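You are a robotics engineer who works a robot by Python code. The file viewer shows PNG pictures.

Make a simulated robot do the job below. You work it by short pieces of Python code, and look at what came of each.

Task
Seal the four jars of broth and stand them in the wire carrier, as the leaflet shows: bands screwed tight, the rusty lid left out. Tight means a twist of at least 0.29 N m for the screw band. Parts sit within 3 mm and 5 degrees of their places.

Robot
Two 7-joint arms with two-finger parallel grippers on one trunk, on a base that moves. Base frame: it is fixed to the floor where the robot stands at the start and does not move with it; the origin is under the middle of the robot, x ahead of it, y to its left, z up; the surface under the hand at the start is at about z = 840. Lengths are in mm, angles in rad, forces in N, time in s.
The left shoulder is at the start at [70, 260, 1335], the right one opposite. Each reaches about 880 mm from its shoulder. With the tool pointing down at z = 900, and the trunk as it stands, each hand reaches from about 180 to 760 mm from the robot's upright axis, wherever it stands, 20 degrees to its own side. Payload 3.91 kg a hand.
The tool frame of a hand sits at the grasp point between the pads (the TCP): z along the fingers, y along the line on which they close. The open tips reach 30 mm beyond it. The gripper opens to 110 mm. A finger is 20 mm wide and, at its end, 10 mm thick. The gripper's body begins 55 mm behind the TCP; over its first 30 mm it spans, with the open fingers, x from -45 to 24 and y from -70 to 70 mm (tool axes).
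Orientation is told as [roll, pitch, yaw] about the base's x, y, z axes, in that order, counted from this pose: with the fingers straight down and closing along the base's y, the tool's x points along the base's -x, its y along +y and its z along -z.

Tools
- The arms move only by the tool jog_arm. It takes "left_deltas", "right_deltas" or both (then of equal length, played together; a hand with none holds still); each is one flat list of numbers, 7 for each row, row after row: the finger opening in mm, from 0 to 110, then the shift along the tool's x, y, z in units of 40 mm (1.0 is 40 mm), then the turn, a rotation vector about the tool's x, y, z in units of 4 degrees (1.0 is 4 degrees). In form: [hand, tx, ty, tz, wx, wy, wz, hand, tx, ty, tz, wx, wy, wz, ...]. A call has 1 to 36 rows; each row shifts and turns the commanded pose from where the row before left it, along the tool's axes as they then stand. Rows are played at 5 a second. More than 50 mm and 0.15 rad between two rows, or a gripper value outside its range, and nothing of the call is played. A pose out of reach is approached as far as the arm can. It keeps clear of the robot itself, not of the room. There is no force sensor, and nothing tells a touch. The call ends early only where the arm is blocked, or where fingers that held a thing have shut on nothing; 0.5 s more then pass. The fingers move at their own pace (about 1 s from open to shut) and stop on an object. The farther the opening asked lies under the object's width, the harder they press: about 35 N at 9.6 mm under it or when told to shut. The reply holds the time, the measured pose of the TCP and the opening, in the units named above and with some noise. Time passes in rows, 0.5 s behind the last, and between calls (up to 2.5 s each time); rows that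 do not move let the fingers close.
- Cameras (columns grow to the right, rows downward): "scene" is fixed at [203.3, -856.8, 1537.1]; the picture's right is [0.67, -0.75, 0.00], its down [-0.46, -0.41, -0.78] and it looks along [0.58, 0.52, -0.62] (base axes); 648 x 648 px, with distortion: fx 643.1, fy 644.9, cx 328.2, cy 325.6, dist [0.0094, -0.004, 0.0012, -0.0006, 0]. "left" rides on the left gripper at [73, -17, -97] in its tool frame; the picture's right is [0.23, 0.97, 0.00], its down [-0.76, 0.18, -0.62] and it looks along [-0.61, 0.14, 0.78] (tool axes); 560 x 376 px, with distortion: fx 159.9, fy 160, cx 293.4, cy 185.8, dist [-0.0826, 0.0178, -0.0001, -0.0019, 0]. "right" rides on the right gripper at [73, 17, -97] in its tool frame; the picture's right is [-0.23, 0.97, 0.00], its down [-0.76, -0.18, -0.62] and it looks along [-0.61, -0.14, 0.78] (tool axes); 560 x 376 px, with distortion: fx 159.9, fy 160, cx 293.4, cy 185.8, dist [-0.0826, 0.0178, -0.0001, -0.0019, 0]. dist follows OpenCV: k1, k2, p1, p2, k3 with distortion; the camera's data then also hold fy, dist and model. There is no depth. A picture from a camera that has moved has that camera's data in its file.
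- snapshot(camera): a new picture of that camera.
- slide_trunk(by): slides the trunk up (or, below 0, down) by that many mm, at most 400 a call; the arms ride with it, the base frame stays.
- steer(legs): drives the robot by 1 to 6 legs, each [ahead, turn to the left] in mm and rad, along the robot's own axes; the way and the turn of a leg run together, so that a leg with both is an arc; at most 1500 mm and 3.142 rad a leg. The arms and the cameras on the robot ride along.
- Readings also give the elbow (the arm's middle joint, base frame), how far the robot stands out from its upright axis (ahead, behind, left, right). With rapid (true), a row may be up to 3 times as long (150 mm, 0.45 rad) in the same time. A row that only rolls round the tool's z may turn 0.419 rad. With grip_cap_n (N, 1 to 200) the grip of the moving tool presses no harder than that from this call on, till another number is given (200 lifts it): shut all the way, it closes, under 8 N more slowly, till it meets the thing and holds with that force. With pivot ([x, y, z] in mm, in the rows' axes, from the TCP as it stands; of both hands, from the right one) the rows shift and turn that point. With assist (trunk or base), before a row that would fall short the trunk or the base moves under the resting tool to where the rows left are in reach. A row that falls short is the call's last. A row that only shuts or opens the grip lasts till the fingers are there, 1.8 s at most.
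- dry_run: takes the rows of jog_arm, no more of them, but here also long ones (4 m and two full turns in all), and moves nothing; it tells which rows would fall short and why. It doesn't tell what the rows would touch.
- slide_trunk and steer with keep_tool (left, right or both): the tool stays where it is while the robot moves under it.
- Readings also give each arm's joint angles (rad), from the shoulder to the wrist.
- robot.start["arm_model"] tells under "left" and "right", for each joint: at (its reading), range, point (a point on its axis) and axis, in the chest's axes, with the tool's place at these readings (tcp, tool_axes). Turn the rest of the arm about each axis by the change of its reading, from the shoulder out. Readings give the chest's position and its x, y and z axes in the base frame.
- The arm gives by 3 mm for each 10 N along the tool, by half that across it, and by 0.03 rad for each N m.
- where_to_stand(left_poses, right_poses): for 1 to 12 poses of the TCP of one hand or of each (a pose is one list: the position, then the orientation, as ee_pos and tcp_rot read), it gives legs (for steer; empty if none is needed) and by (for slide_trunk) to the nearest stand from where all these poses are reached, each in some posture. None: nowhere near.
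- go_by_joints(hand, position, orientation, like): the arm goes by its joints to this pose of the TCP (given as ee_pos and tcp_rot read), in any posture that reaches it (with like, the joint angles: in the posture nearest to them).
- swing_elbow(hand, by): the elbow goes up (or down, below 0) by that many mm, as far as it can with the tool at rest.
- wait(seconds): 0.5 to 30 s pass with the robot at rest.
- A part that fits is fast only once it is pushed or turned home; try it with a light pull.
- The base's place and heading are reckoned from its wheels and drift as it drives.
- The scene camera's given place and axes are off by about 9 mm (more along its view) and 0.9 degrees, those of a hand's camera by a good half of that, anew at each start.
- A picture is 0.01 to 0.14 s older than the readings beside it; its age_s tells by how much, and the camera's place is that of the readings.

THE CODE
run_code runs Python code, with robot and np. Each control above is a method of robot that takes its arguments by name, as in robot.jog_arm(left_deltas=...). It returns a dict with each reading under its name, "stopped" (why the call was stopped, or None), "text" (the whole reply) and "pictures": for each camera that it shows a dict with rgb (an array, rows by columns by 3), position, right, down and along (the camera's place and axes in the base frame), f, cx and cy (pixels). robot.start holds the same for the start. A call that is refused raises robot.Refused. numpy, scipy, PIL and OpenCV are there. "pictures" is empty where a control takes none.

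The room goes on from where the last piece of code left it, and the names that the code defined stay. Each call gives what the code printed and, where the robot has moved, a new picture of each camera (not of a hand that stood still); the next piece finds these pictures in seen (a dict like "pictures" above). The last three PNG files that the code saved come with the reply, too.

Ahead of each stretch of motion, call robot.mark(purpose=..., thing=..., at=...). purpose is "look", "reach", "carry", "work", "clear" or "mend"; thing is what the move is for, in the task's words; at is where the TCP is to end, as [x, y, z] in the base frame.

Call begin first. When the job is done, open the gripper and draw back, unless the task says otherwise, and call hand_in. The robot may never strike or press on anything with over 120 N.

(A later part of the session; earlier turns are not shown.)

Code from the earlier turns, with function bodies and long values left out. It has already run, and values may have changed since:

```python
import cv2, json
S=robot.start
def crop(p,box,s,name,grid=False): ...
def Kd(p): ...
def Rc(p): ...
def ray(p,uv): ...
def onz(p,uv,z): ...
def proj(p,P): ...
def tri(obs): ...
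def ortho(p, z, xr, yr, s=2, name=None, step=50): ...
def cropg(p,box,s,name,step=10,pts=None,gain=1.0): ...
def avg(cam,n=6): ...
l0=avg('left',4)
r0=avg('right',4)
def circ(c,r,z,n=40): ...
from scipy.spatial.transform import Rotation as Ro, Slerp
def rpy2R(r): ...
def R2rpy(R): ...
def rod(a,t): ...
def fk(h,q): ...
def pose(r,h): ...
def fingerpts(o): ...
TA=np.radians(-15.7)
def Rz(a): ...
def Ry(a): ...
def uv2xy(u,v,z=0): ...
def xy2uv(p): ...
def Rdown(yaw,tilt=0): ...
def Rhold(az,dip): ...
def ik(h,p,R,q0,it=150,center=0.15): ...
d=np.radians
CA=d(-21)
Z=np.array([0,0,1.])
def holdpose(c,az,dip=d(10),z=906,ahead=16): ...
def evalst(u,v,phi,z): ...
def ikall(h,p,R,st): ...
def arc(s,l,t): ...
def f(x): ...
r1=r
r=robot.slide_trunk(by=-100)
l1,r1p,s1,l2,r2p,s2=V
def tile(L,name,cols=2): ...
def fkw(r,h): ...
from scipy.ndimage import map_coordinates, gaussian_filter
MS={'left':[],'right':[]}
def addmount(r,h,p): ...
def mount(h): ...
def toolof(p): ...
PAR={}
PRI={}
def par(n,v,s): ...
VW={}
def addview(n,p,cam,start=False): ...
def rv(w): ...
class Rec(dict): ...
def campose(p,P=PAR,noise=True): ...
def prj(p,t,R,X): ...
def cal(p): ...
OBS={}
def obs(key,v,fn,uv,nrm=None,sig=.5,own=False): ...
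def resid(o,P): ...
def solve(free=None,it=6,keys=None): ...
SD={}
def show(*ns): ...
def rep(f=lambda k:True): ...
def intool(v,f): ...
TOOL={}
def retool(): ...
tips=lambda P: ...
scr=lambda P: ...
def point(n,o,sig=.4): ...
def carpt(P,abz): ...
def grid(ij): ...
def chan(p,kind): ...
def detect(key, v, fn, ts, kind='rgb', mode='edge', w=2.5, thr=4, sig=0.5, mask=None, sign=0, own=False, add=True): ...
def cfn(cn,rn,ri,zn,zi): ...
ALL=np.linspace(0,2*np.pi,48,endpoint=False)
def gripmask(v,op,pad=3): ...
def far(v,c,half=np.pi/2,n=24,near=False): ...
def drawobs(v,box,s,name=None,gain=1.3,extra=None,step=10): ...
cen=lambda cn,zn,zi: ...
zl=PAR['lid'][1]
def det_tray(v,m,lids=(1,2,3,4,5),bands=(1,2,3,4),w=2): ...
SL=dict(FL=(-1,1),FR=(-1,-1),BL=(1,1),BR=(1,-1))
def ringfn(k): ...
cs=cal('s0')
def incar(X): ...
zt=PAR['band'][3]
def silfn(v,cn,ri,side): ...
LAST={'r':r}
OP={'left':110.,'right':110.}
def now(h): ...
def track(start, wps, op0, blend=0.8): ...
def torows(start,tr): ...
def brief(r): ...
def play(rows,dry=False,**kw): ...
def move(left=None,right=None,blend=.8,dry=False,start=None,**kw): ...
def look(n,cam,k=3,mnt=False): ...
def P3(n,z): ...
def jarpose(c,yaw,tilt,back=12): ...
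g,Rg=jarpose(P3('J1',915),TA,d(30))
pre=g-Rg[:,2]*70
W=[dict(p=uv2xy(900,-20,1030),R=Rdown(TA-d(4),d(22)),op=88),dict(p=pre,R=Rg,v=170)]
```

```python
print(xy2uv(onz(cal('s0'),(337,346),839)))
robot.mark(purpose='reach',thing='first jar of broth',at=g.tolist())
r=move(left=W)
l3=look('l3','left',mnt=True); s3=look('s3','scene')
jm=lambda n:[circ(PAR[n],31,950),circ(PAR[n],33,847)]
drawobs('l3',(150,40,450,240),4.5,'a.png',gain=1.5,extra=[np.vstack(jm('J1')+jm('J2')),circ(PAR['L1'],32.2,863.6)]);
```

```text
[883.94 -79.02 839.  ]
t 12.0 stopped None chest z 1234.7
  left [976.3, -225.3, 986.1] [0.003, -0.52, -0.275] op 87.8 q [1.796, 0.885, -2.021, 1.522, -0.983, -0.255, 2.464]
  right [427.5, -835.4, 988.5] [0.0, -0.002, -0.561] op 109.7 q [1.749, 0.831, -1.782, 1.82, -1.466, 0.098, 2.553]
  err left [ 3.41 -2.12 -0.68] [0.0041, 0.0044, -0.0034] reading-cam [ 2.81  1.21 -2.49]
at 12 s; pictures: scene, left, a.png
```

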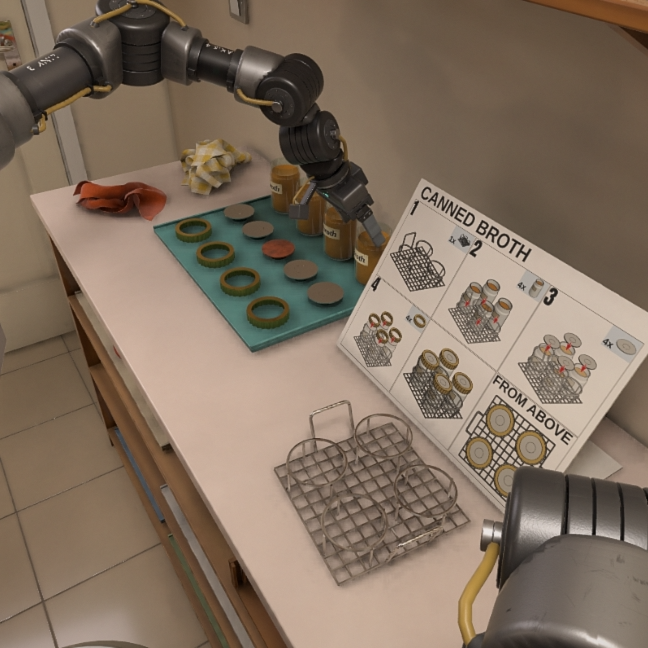

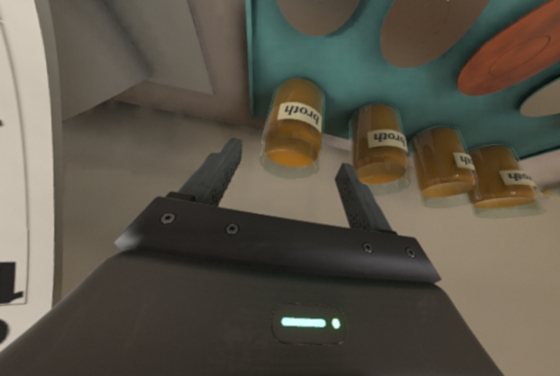

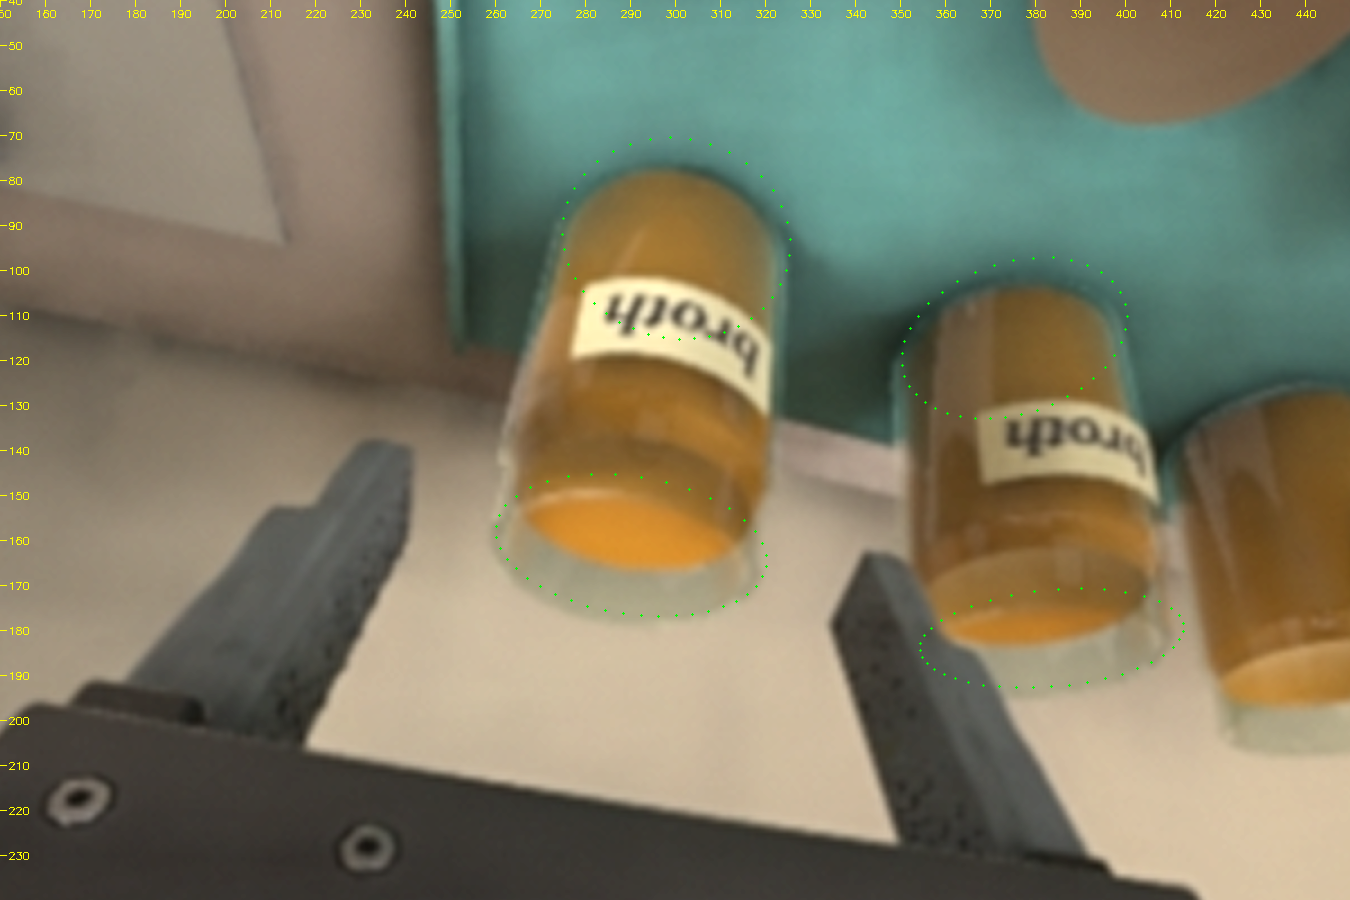

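```python
print(l3['position'],seen['left']['position'],robot.snapshot(camera='left')['pictures']['left']['position'],[ (k,v['position']) for k,v in r['pictures'].items()])
print(np.array(MS['left'])[:,:3]); print(fkw(r,'left')[0],r['left_ee_pos'],r['chest position'],r['chest axes'],r['robot x, y, heading'])
MS['left'].pop(); retool()
PRI['v_l3'][1][:]=[3,3,3,.005,.005,.005]
m=gripmask('l3',88)
for it in range(3):
    det_tray('l3',m,bands=(),w=5 if it==0 else 2); solve(['v_l3'],3)
print(PAR['v_l3'].round(4).tolist(),SD['v_l3'].round(4).tolist()); rep(lambda k:k[1]=='l3')
drawobs('l3',(230,0,560,230),4,'a.png',gain=1.5,extra=[np.vstack(jm('J1')+jm('J2')+jm('J3')+jm('J4'))]);
t,R=toolof(l3); t2,R2=pose(r,'left')
a=cropg(s3,(330,190,400,260),8,None,gain=1.8,pts=[proj(cal('s3'),fingerpts(88)@R.T+t),proj(cal('s3'),fingerpts(88)@R2.T+t2)])
t,R=toolof(l2)
b=cropg(s2,(380,270,450,340),8,None,gain=1.5,pts=[proj(cal('s3'),fingerpts(110)@R.T+t)]); tile([a,b],'b.png')
```

```text
[ 865.3 -213.8 1035. ] [ 865.3 -213.8 1035. ] [ 865.3 -213.8 1035. ] []
[[  73.2   -17.3  -100.05]
 [  74.64  -18.44  -99.47]
 [  74.28  -18.25  -98.85]
 [  71.12  -18.78  -97.13]]
[ 977.59 -225.74  986.39] [976.3, -225.3, 986.1] [184.3, -269.3, 1234.7] [[0.8473, -0.5311, -0.0002], [0.5311, 0.8473, 0.0002], [0.0001, -0.0003, 1.0]] [184.6, -270.1, -0.558]
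[-4.6973, 0.0496, -0.6281, -0.0043, 0.0008, 0.0033] [0.7226, 0.4009, 0.4617, 0.0023, 0.0039, 0.0009]
{'L1@l3': 0.21, 'L2@l3': 0.34, 'L2n@l3': 0.12, 'L3@l3': 0.45, 'L3n@l3': 0.23, 'L4n@l3': 0.11, 'L4@l3': 0.3}
at 12 s; pictures: a.png, b.png
```

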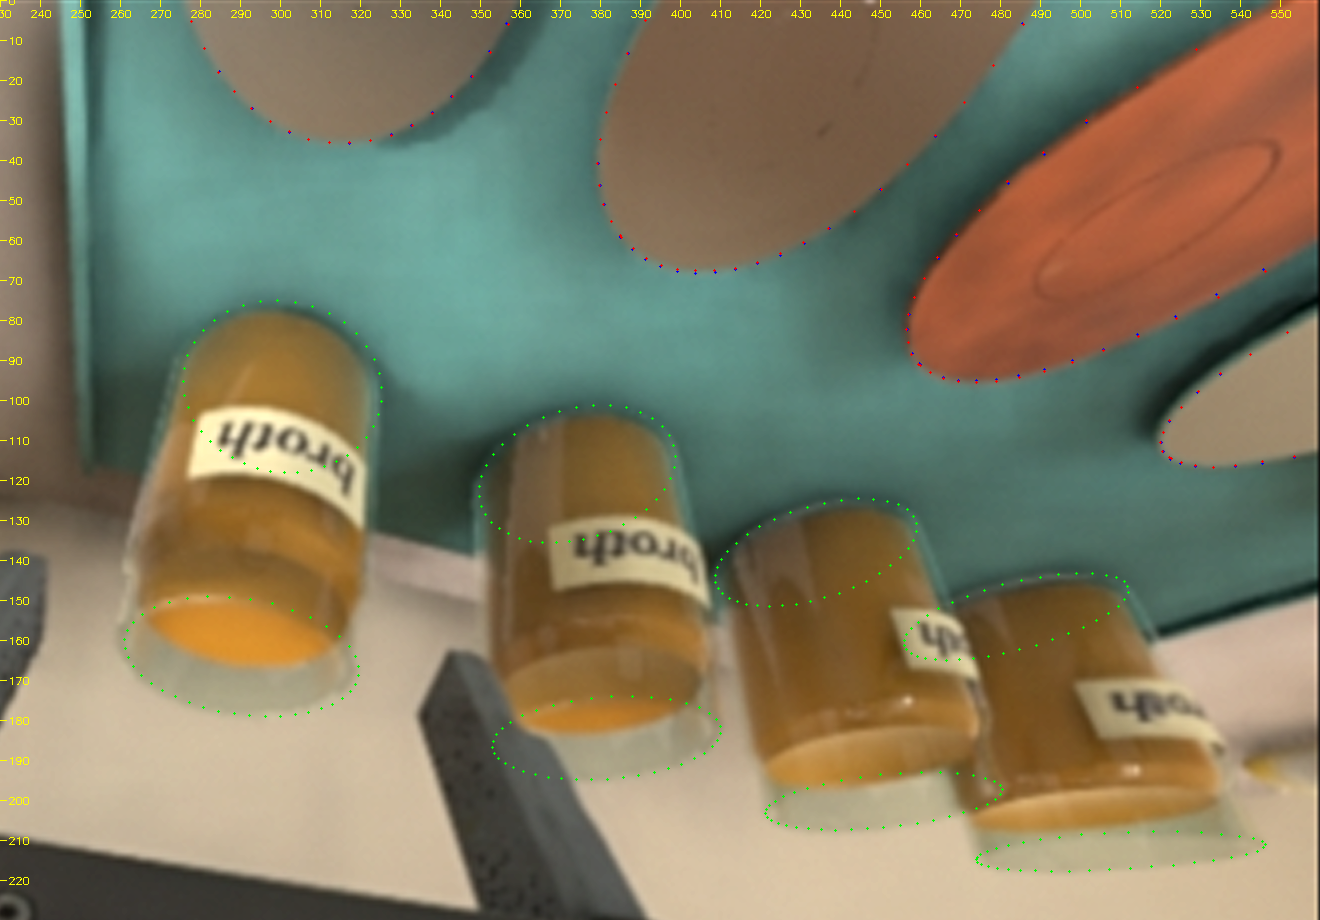

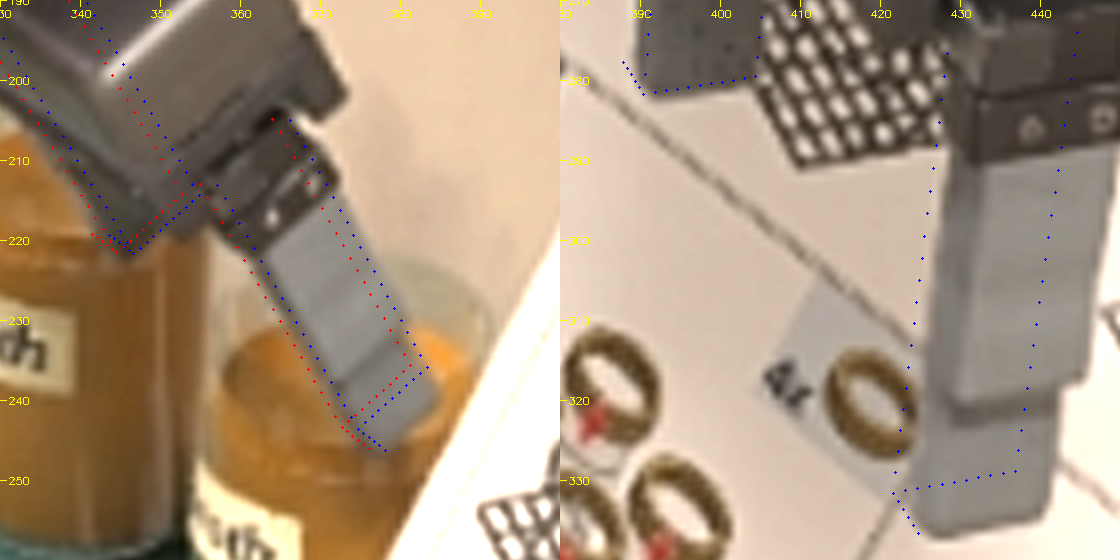

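```python
MNT={h:(np.array([73.3,s*17.3,-98.]),mount(h)[1]) for h,s in(('left',-1),('right',1))}
oldm={h:mount(h) for h in MNT}
def mount(h): return MNT[h]
def fuse(p,r,wc=.35):
    h=p['cam']; 
    if 'raw' not in p: p['raw']=toolof(p); p['read']=pose(r,h)
    t=wc*p['raw'][0]+(1-wc)*p['read'][0]; R=Ro.from_matrix(np.array([p['raw'][1],p['read'][1]])).mean().as_matrix()
    p['position']=t+R@MNT[h][0]; Q=R@MNT[h][1]; p['right'],p['down'],p['along']=Q.T; p['Rn']=Q
rd=lambda a,b,c,e:{'left_ee_pos':a,'left_tcp_rot':b,'right_ee_pos':c,'right_tcp_rot':e}
r2=rd([777.1,-486.4,1070.0],[0,-.002,-.56],[426.8,-834.7,988.6],[0,-.002,-.561])
for p,q in((l0,S),(r0,S),(l1,r1),(r1p,r1),(l2,r2),(r2p,r2),(l3,r)):
    fuse(p,q); PRI['v_'+p['id']][1][:]=[1,1,1,.002,.002,.002]
retool()
def look(n,cam,k=3):
    p=addview(n,avg(cam,k),cam)
    if cam!='scene':
        p['op']=LAST['r'][cam+'_opening']; fuse(p,LAST['r']); PRI['v_'+n][1][:]=[1,1,1,.002,.002,.002]; TOOL[n]=toolof(p)
    return p
def now(h):
    p=dict(robot.snapshot(camera=h)['pictures'][h]); p['cam']=h; fuse(p,LAST['r']); return toolof(p)
def post(v):
    t,R=TOOL[v]; e=PAR['v_'+v]; c,_=campose(VW[v],PAR,False); Q=rv(e[3:]); return c+e[:3]+Q@(t-c),Q@R
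def det_fingers(v,op,sides=(-1,1)):
    for s in sides:
        def a(P,T,s=s): t,R=TOOL[v]; return np.c_[T,np.full(len(T),s*op/2),np.full(len(T),30)]@R.T+t
        def b(P,T,s=s): t,R=TOOL[v]; return np.c_[np.full(len(T),-P['fw'][0]),np.full(len(T),s*op/2),T]@R.T+t
        def c(P,T,s=s): t,R=TOOL[v]; return np.c_[np.full(len(T),P['fw'][0]),s*(op/2+T),np.full(len(T),30)]@R.T+t
        for k,f_,T in(('a',a,np.linspace(-7,7,6)),('b',b,np.linspace(-5,26,6)),('c',c,np.linspace(1.2,3,4))): detect(f'fg{k}{s}',v,f_,T,own=True,w=1.5,sig=.6)
det_fingers('l3',87.9)
PAR['v_l3'][:3]=[-2,-1,-1]
for it in range(3):
    det_tray('l3',m,bands=(),w=3)
    for i in(1,2,3,4):
        n=f'J{i}'; detect(n+'t','l3',cfn(n,'jar',1,'jar',3),far('l3',PAR[n],1.7),'rg',sign=1,thr=1.5,w=3,mask=m)
        OBS.pop((n+'b','s0'),None)
    solve(it=3)
show('left','right','scene','car','ring','lid','band','jar','J1','J2','J3','J4','L1','fw'); rep(lambda k:k[1]=='l3' or k[0][0]=='J')
for v in VW:
    if v[0]!='s': print(v,PAR['v_'+v].round(4).tolist(),'post-read',post(v)[0]-VW[v]['read'][0],'post-raw',post(v)[0]-VW[v]['raw'][0])
jm=lambda n:[circ(PAR[n],33,z) for z in(848,925)]
drawobs('l3',(230,60,430,210),7,'a.png',gain=1.5,extra=[np.vstack(jm('J1')+jm('J2'))]);
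drawobs('s0',(260,145,400,295),7,'b.png',extra=[np.vstack(jm('J1')+jm('J2')+jm('J3')+jm('J4'))]);
```

```text
left [1.1934, 0.4911, 5.9184, -0.0077, 0.0038, -0.0093] +- [0.196, 0.271, 0.226, 0.002, 0.001, 0.001]
right [0.0036, 1.2029, -7.1748, 0.0098, 0.003, 0.0032] +- [0.237, 0.32, 0.26, 0.002, 0.002, 0.001]
scene [0.4195, 1.3402, 13.4552, 0.0029, -0.002, -0.0133] +- [1.375, 1.404, 1.432, 0.001, 0.001, 0.001]
car [635.938, -542.393, 839.0721, -0.3567, 18.5964] +- [0.622, 0.636, 0.895, 0.002, 0.043]
ring [50.08, 37.94, 38.59] +- [0.1, 0.1, 0.4]
lid [32.34, 863.33, 862.57] +- [0.1, 0.8, 0.8]
band [36.99, 27.37, 861.18, 846.13] +- [0.1, 0.1, 0.8, 0.8]
jar [33.0, 31.09, 846.39, 951.29] +- [3.0, 0.3, 0.5, 0.8]
J1 [1015.02, -237.13] +- [1.1, 0.8]
J2 [1044.69, -131.31] +- [1.1, 1.0]
J3 [1074.34, -24.8] +- [1.2, 1.2]
J4 [1102.98, 81.64] +- [1.4, 1.5]
L1 [906.22, -217.95] +- [0.8, 0.7]
fw [9.68] +- [0.1]
{'J1t@s0': 0.5, 'J2t@s0': 0.21, 'J2t@l1': 0.37, 'J2t@l2': 0.25, 'J3t@s0': 0.25, 'J3t@l1': 0.33, 'J3t@l2': 0.48, 'J4t@s0': 0.21, 'J4t@l1': 0.15, 'L1@l3': 0.15, 'L2@l3': 0.18, 'L2n@l3': 0.17, 'L3@l3': 0.4, 'L3n@l3': 0.23, 'L4n@l3': 0.15, 'L4@l3': 0.16, 'fga-1@l3': 0.33, 'fgb-1@l3': 0.36, 'fgc-1@l3': 0.08, 'fga1@l3': 0.09, 'fgb1@l3': 0.28, 'fgc1@l3': 0.27, 'J1t@l3': 0.3, 'J2t@l3': 0.35, 'J3t@l3': 0.35, 'J4t@l3': 0.37}
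l0 [-0.1531, 0.2701, 1.4599, 0.0004, -0.0007, -0.0003] post-read [-0.05  0.3   2.23] post-raw [-0.14  0.26  0.19]
r0 [0.1748, -0.2527, 0.1438, -0.0004, -0.0002, -0.0001] post-read [ 0.15 -0.5   0.24] post-raw [0.29 0.05 0.05]
l1 [0.3202, 0.1575, -0.0006, -0.0018, 0.0008, -0.0012] post-read [-0.43 -0.18  0.47] post-raw [ 1.41  0.06 -0.91]
l2 [0.6193, 0.1788, -0.4868, -0.0012, -0.0001, 0.0006] post-read [ 0.21 -0.01 -0.12] post-raw [ 1.46  0.33 -1.05]
r1 [-0.3533, -0.0342, -0.0556, -0.0007, 0.0013, -0.0004] post-read [-0.44 -0.36 -0.37] post-raw [-0.64  0.31  0.44]
r2 [0.6273, 0.047, 0.3151, 0.0006, 0.0001, -0.0015] post-read [0.16 0.16 0.55] post-raw [ 1.24 -0.23 -0.22]
l3 [-1.3118, -0.4246, -1.3604, -0.0022, 0.0011, 0.0011] post-read [-0.75 -1.28 -1.4 ] post-raw [-2.45  1.19 -1.53]
at 12 s; pictures: a.png, b.png
```

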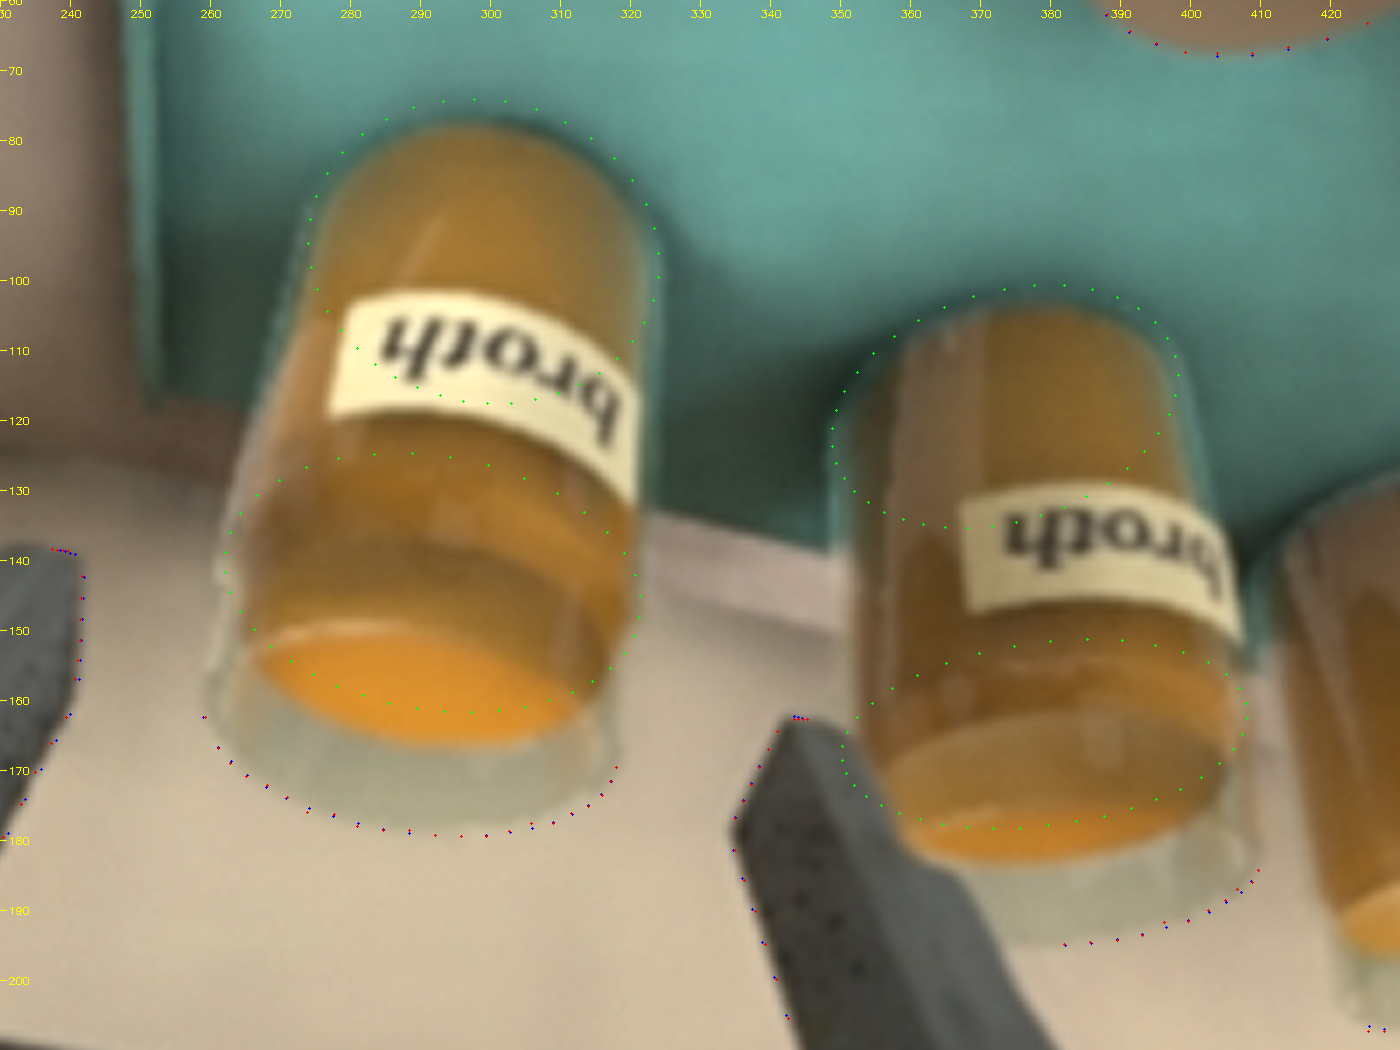

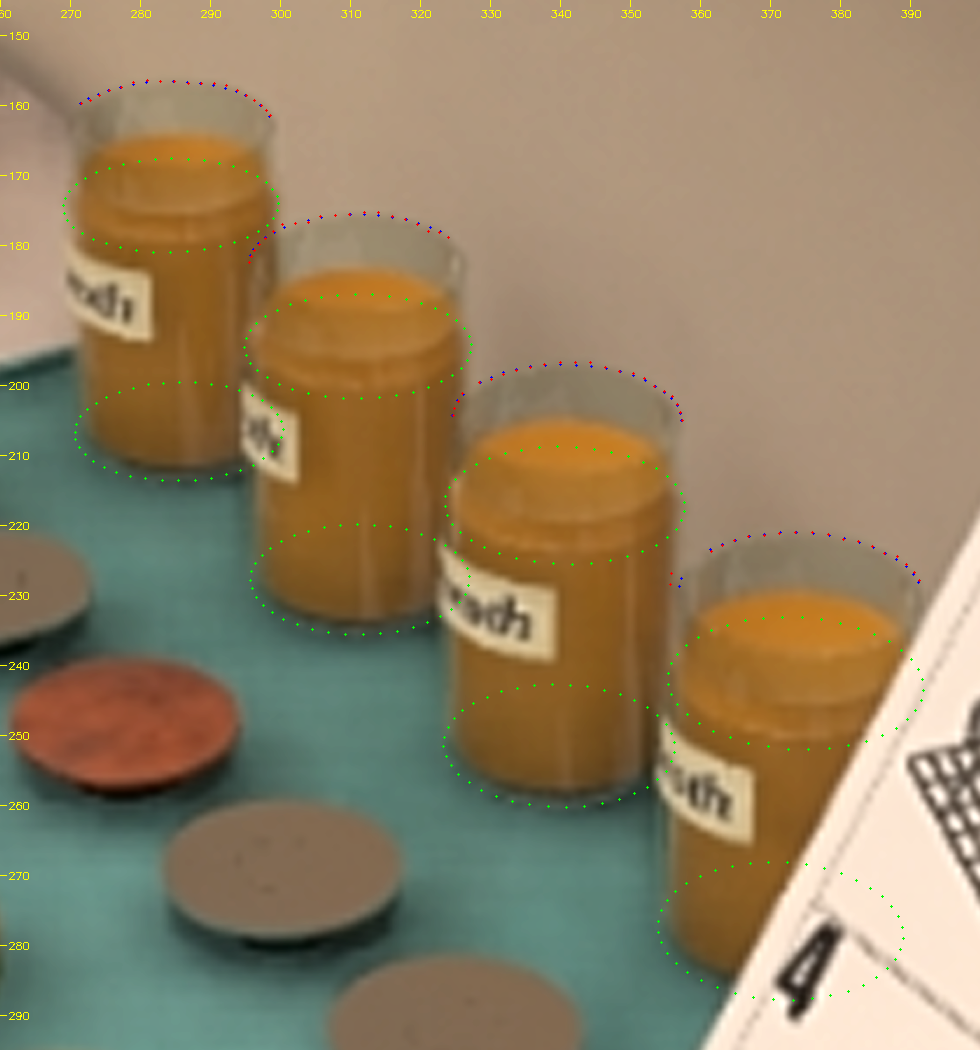

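```python
def grip(h,op,**kw):
    return play({h:np.array([[op,0,0,0,0,0,0.]])},**kw)
def rowsfor(h,w,st=None,blend=.8):
    st=st or now(h); tr=track(st,w,OP[h],blend); return torows(st,tr)
def still(op,n=1): return np.array([[op,0,0,0,0,0,0.]]*n)
g,Rg=jarpose(P3('J1',914),TA,d(30))
r=play({'left':np.vstack([rowsfor('left',[dict(p=g,R=Rg,v=100)],post('l3'),.6),still(88),still(54)])})
l4=look('l4','left'); print(l4['raw'][0],l4['read'][0],g)
drawobs('l4',(150,0,450,240),4.5,'a.png',gain=1.5,extra=[np.vstack(jm('J1')+jm('J2')+[circ(PAR['J1'],31,951)]),circ(PAR['L2'],32.2,863.6)]);
```

```text
t 14.4 stopped None chest z 1234.9
  left [1010.6, -233.1, 925.3] [0.006, -0.526, -0.277] op 67.6 q [1.656, 0.805, -2.054, 1.311, -0.817, -0.223, 2.368]
  right [427.4, -835.2, 988.6] [0.0, -0.002, -0.561] op 109.7 q [1.749, 0.831, -1.782, 1.82, -1.464, 0.098, 2.553]
[1009.88 -233.42  927.49] [1010.6 -233.1  925.3] [1009.24 -235.5   924.39]
at 14 s; pictures: scene, left, a.png
```

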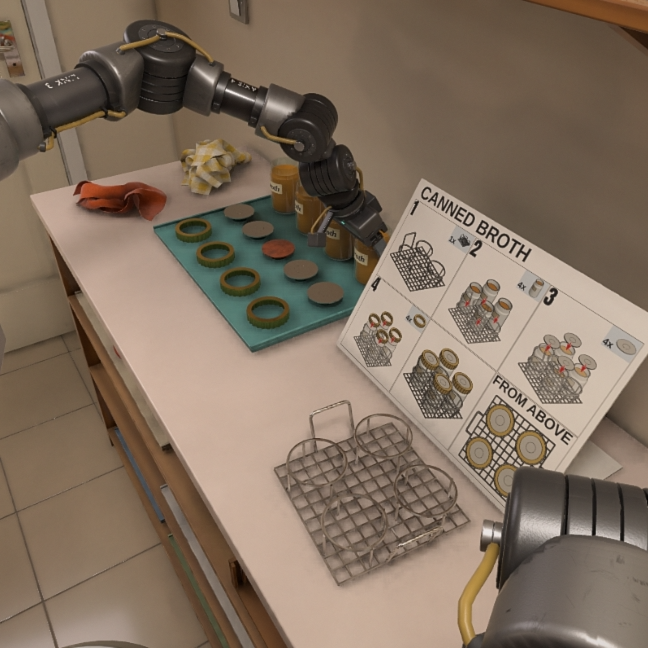

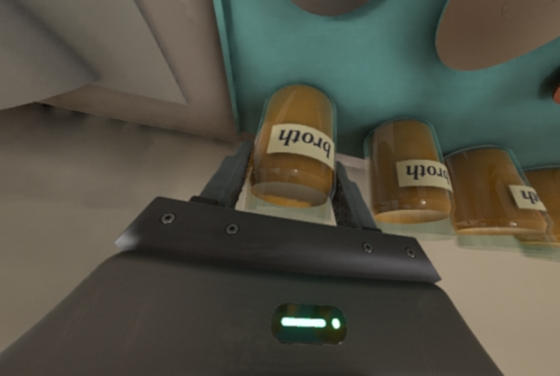

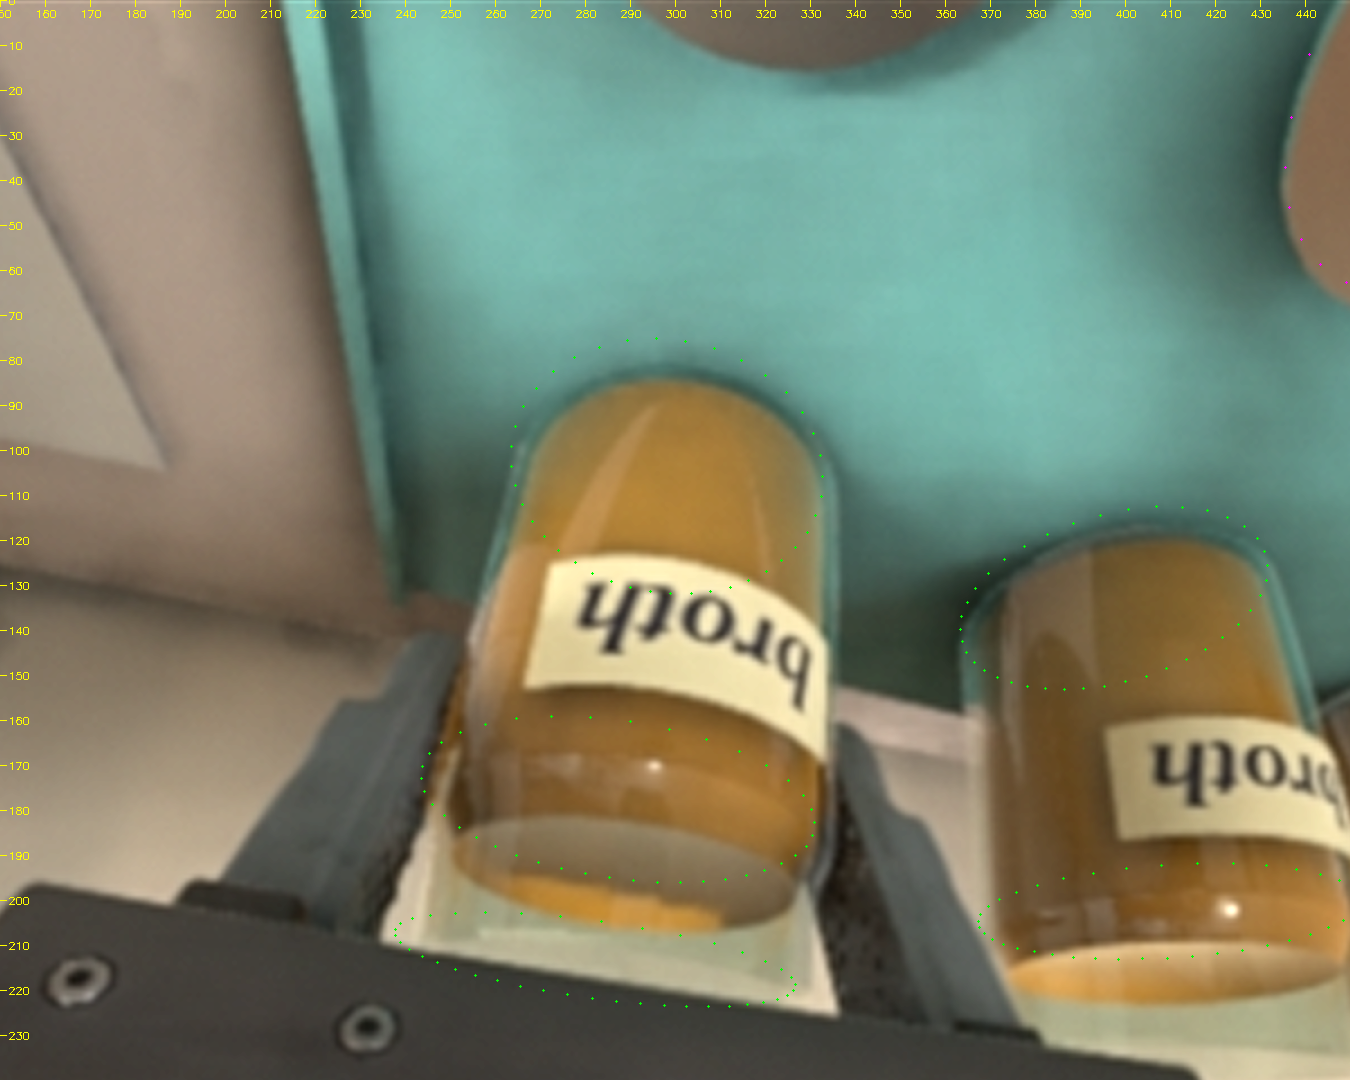

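```python
m=gripmask('l4',67.6)
for it in range(3):
    det_tray('l4',m,lids=(1,2,3),bands=(),w=5 if it==0 else 2)
    for i in(2,3):
        n=f'J{i}'; detect(n+'t','l4',cfn(n,'jar',1,'jar',3),far('l4',PAR[n],1.2),'rg',sign=1,thr=1.5,w=3,mask=m)
    solve(['v_l4'] if it==0 else None,it=3)
def vrep(v): print(v,PAR['v_'+v].round(4).tolist(),'post-read',post(v)[0]-VW[v]['read'][0],'post-raw',post(v)[0]-VW[v]['raw'][0]); rep(lambda k:k[1]==v)
vrep('l3');vrep('l4'); show('left','J1','jar','car','lid')
t,R=post('l4'); jb=R.T@(P3('J1',846.5)-t); ja=R.T@Z; print('jar bottom in hand',jb,ja)
def slotp(k,z): return np.r_[carpt(PAR,[SL[k][0]*50,SL[k][1]*50,0])[0,:2],z]
Rp=Rdown(CA-d(45),d(30)); jb0=jb*[1,0,1]
hov=slotp('BR',895)-Rp@jb0
W=[dict(p=t+Z*45,v=110),dict(p=uv2xy(850,0,995),R=Rdown(TA-d(12),d(30)),v=200),dict(p=slotp('BR',915)+Rz(CA)@[0,25,0]-Rp@jb0,R=Rp,v=200),dict(p=hov,v=70)]
x=move(left=W,dry=True,start={'left':(t,R)})
```

```text
l3 [-0.8265, 0.0679, -1.0968, -0.0022, 0.0008, 0.001] post-read [-0.25 -0.79 -1.11] post-raw [-1.96  1.67 -1.23]
{'L1@l3': 0.14, 'L2@l3': 0.19, 'L2n@l3': 0.14, 'L3@l3': 0.44, 'L3n@l3': 0.25, 'L4n@l3': 0.13, 'L4@l3': 0.12, 'fga-1@l3': 0.33, 'fgb-1@l3': 0.37, 'fgc-1@l3': 0.08, 'fga1@l3': 0.1, 'fgb1@l3': 0.3, 'fgc1@l3': 0.27, 'J1t@l3': 0.3, 'J2t@l3': 0.35, 'J3t@l3': 0.36, 'J4t@l3': 0.37}
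l4 [-1.0351, -0.998, -1.092, -0.0001, 0.0008, 0.0] post-read [-1.32 -1.11 -0.41] post-raw [-0.6  -0.79 -2.6 ]
{'L2@l4': 0.15, 'L2n@l4': 0.4, 'J2t@l4': 0.5, 'J3t@l4': 0.65, 'L1@l4': 0.07}
left [1.1896, 0.3922, 5.8821, -0.0084, 0.0039, -0.0094] +- [0.19, 0.264, 0.225, 0.002, 0.001, 0.001]
J1 [1015.46, -236.64] +- [0.9, 0.7]
jar [33.0, 31.03, 846.39, 951.72] +- [3.0, 0.2, 0.5, 0.6]
car [636.3266, -542.2288, 838.9173, -0.3565, 18.6148] +- [0.58, 0.622, 0.838, 0.002, 0.041]
lid [32.42, 863.29, 862.68] +- [0.1, 0.7, 0.7]
jar bottom in hand [33.62 -1.08 71.12] [-0.5   0.01 -0.86]
23 rows
every row is in reach
at 14 s; pictures: scene
```

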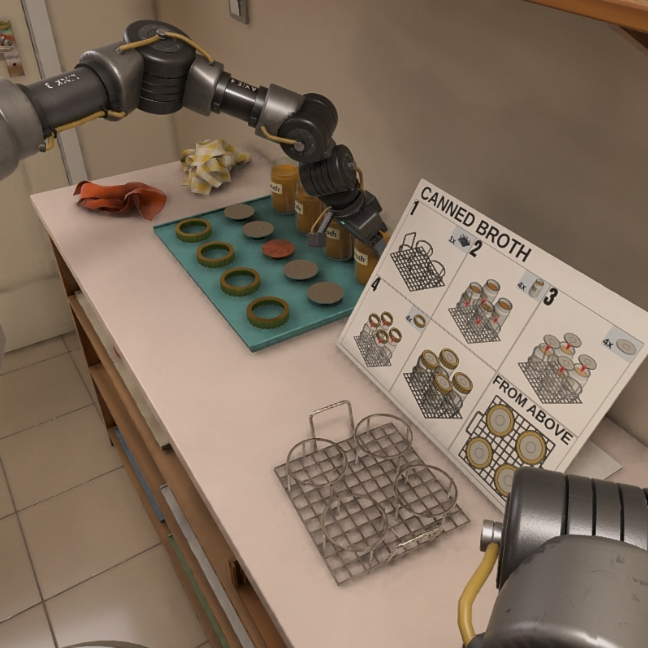

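```python
robot.mark(purpose='carry',thing='first jar of broth',at=(slotp('BR',840)-Rp@jb0).tolist())
r=move(left=W,start={'left':(t,R)})
l5=look('l5','left'); s5=look('s5','scene'); r5=look('r5','right')
def jarmodel(t,R,jb,ja,rs=((34,4),(34,78),(31,105))):
    c=t+R@jb; a=R@ja; e1=np.cross(a,[1,0,0]); e1/=np.linalg.norm(e1); e2=np.cross(a,e1)
    return np.vstack([c+a*h_+r_*(np.outer(np.cos(ALL),e1)+np.outer(np.sin(ALL),e2)) for r_,h_ in rs])
rings=lambda:np.vstack([ringfn(k)(PAR,ALL) for k in SL])
ja0=ja*[1,0,1]
ex=[rings(),jarmodel(*post('l5'),jb0,ja0)]
drawobs('l5',(150,0,450,240),4.5,'a.png',gain=1.2,extra=ex);
drawobs('s5',(330,330,510,540),5,'b.png',extra=ex);
```

```text
t 19.9 stopped None chest z 1235.1
  left [666.5, -602.0, 977.3] [-0.001, -0.526, -1.146] op 62.9 q [1.719, 0.103, -1.888, 1.639, -0.946, -0.298, 2.489]
  right [427.9, -835.5, 988.3] [0.0, 0.0, -0.561] op 109.7 q [1.749, 0.831, -1.782, 1.82, -1.464, 0.098, 2.553]
  err left [ 3.38 -1.84  4.25] [-0.0026, -0.0008, 0.0046] reading-cam [0.56 0.21 0.08]
at 20 s; pictures: scene, left, a.png, b.png
```

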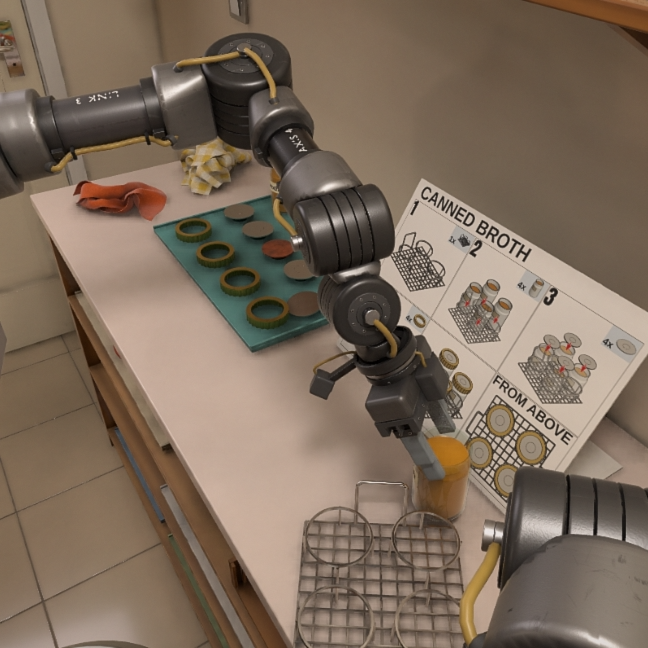

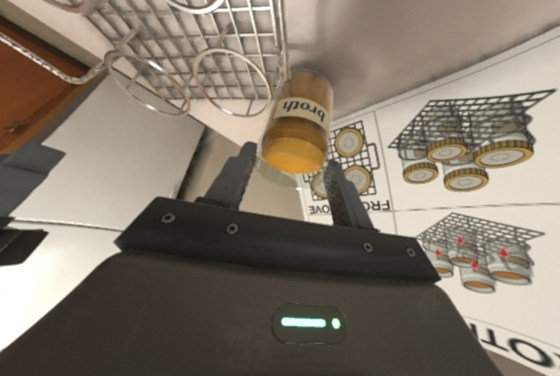

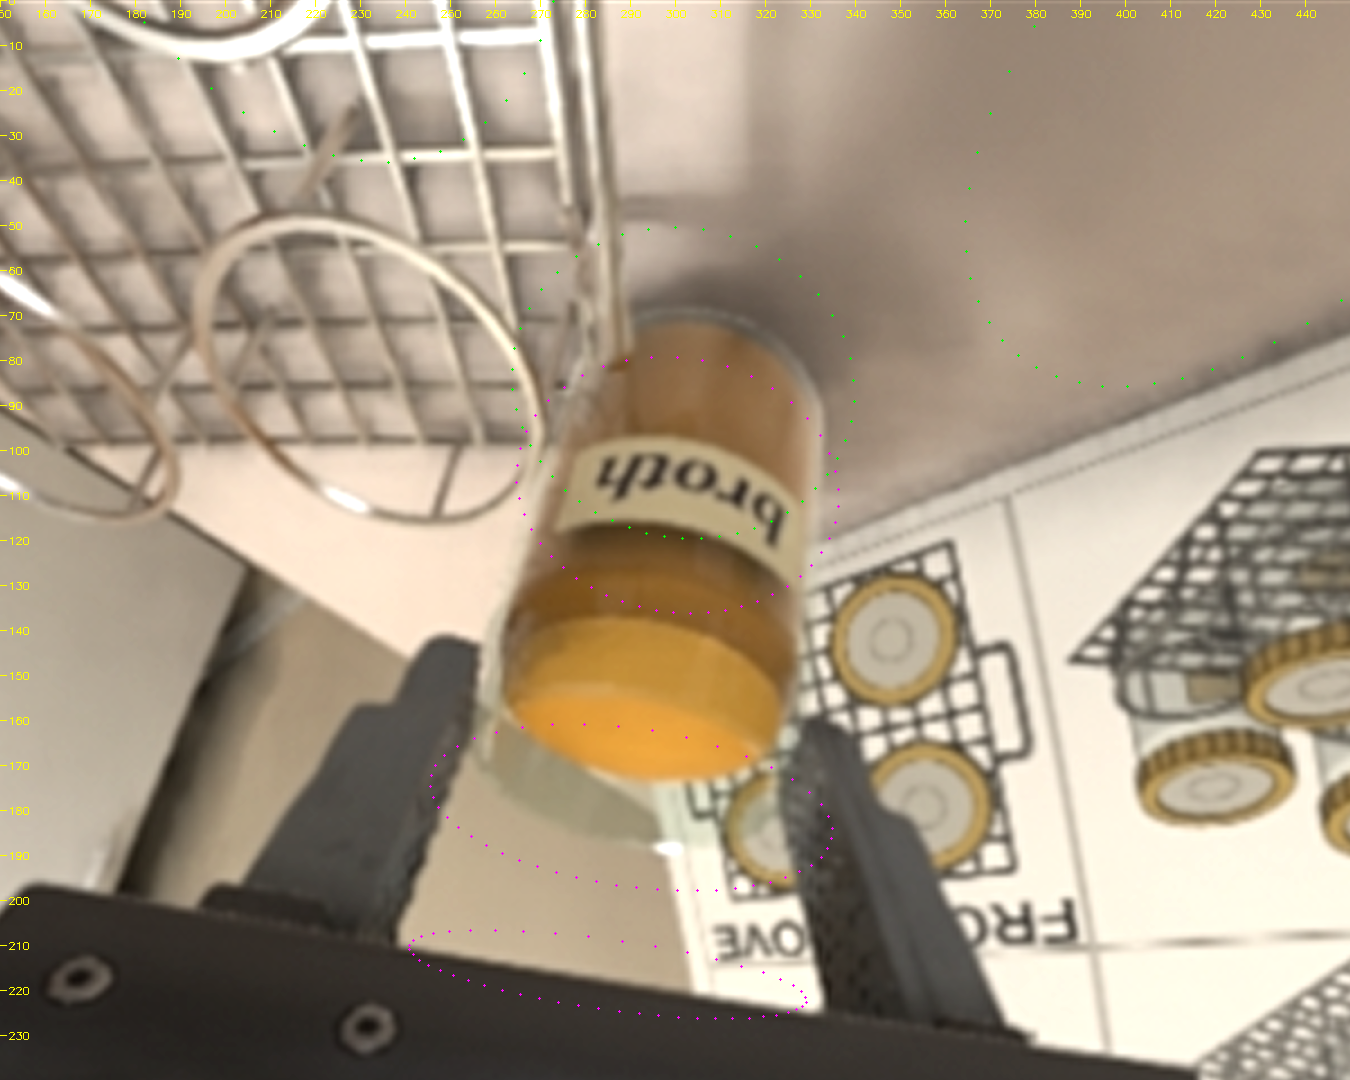

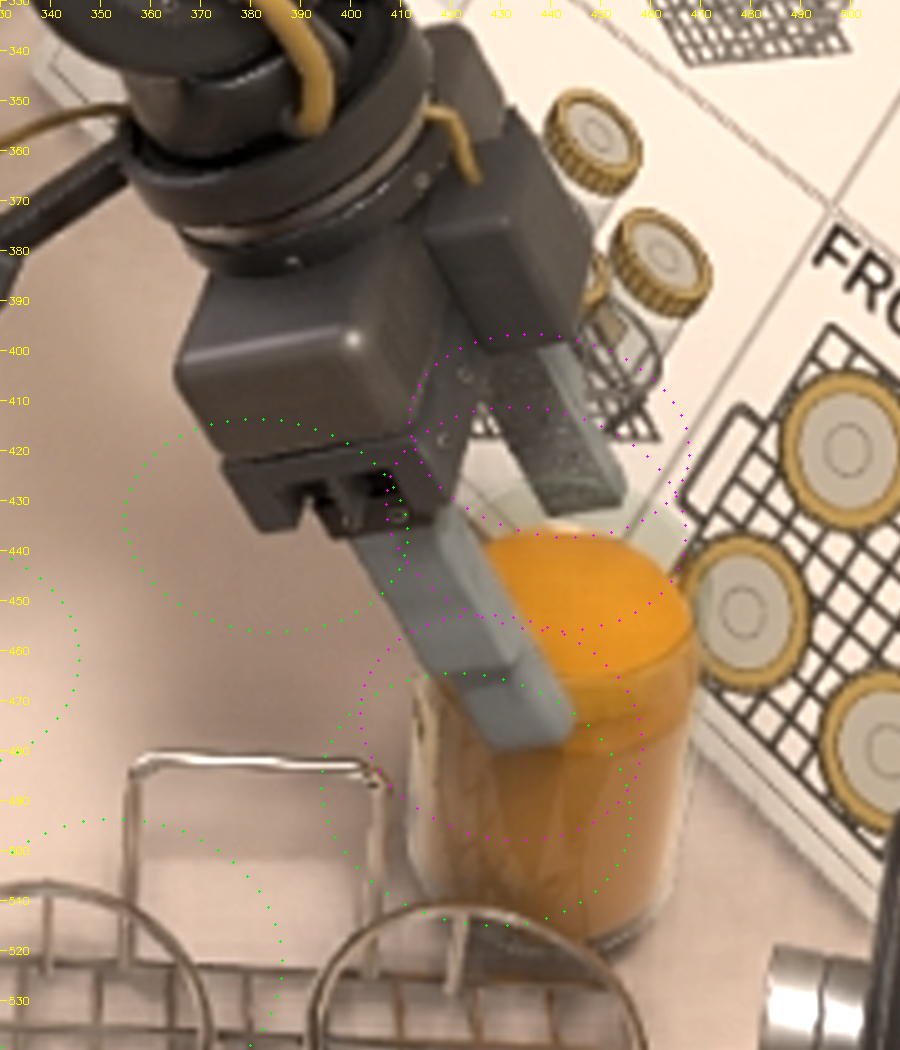

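```python
cropg(r5,(280,0,560,260),4.5,'a.png',gain=1.1);
tile([cropg(s5,(235,240,345,350),6,None,gain=1.5),cropg(s5,(395,410,495,535),6,None,gain=1.3)],'b.png')
l5b=avg('left',3); print(np.abs(l5b['rgbf']-l5['rgbf'])[60:200,250:340].mean())
t5,R5=post('l5')
tile([cropg(l4,(225,70,365,230),5,None,gain=1.8),drawobs('l5',(225,50,365,210),5,None,gain=1.3,extra=[jarmodel(t5-Z*40,R5,jb0,ja0)])],'c.png')
```

```text
4.8392415
at 20 s; pictures: a.png, b.png, c.png
```

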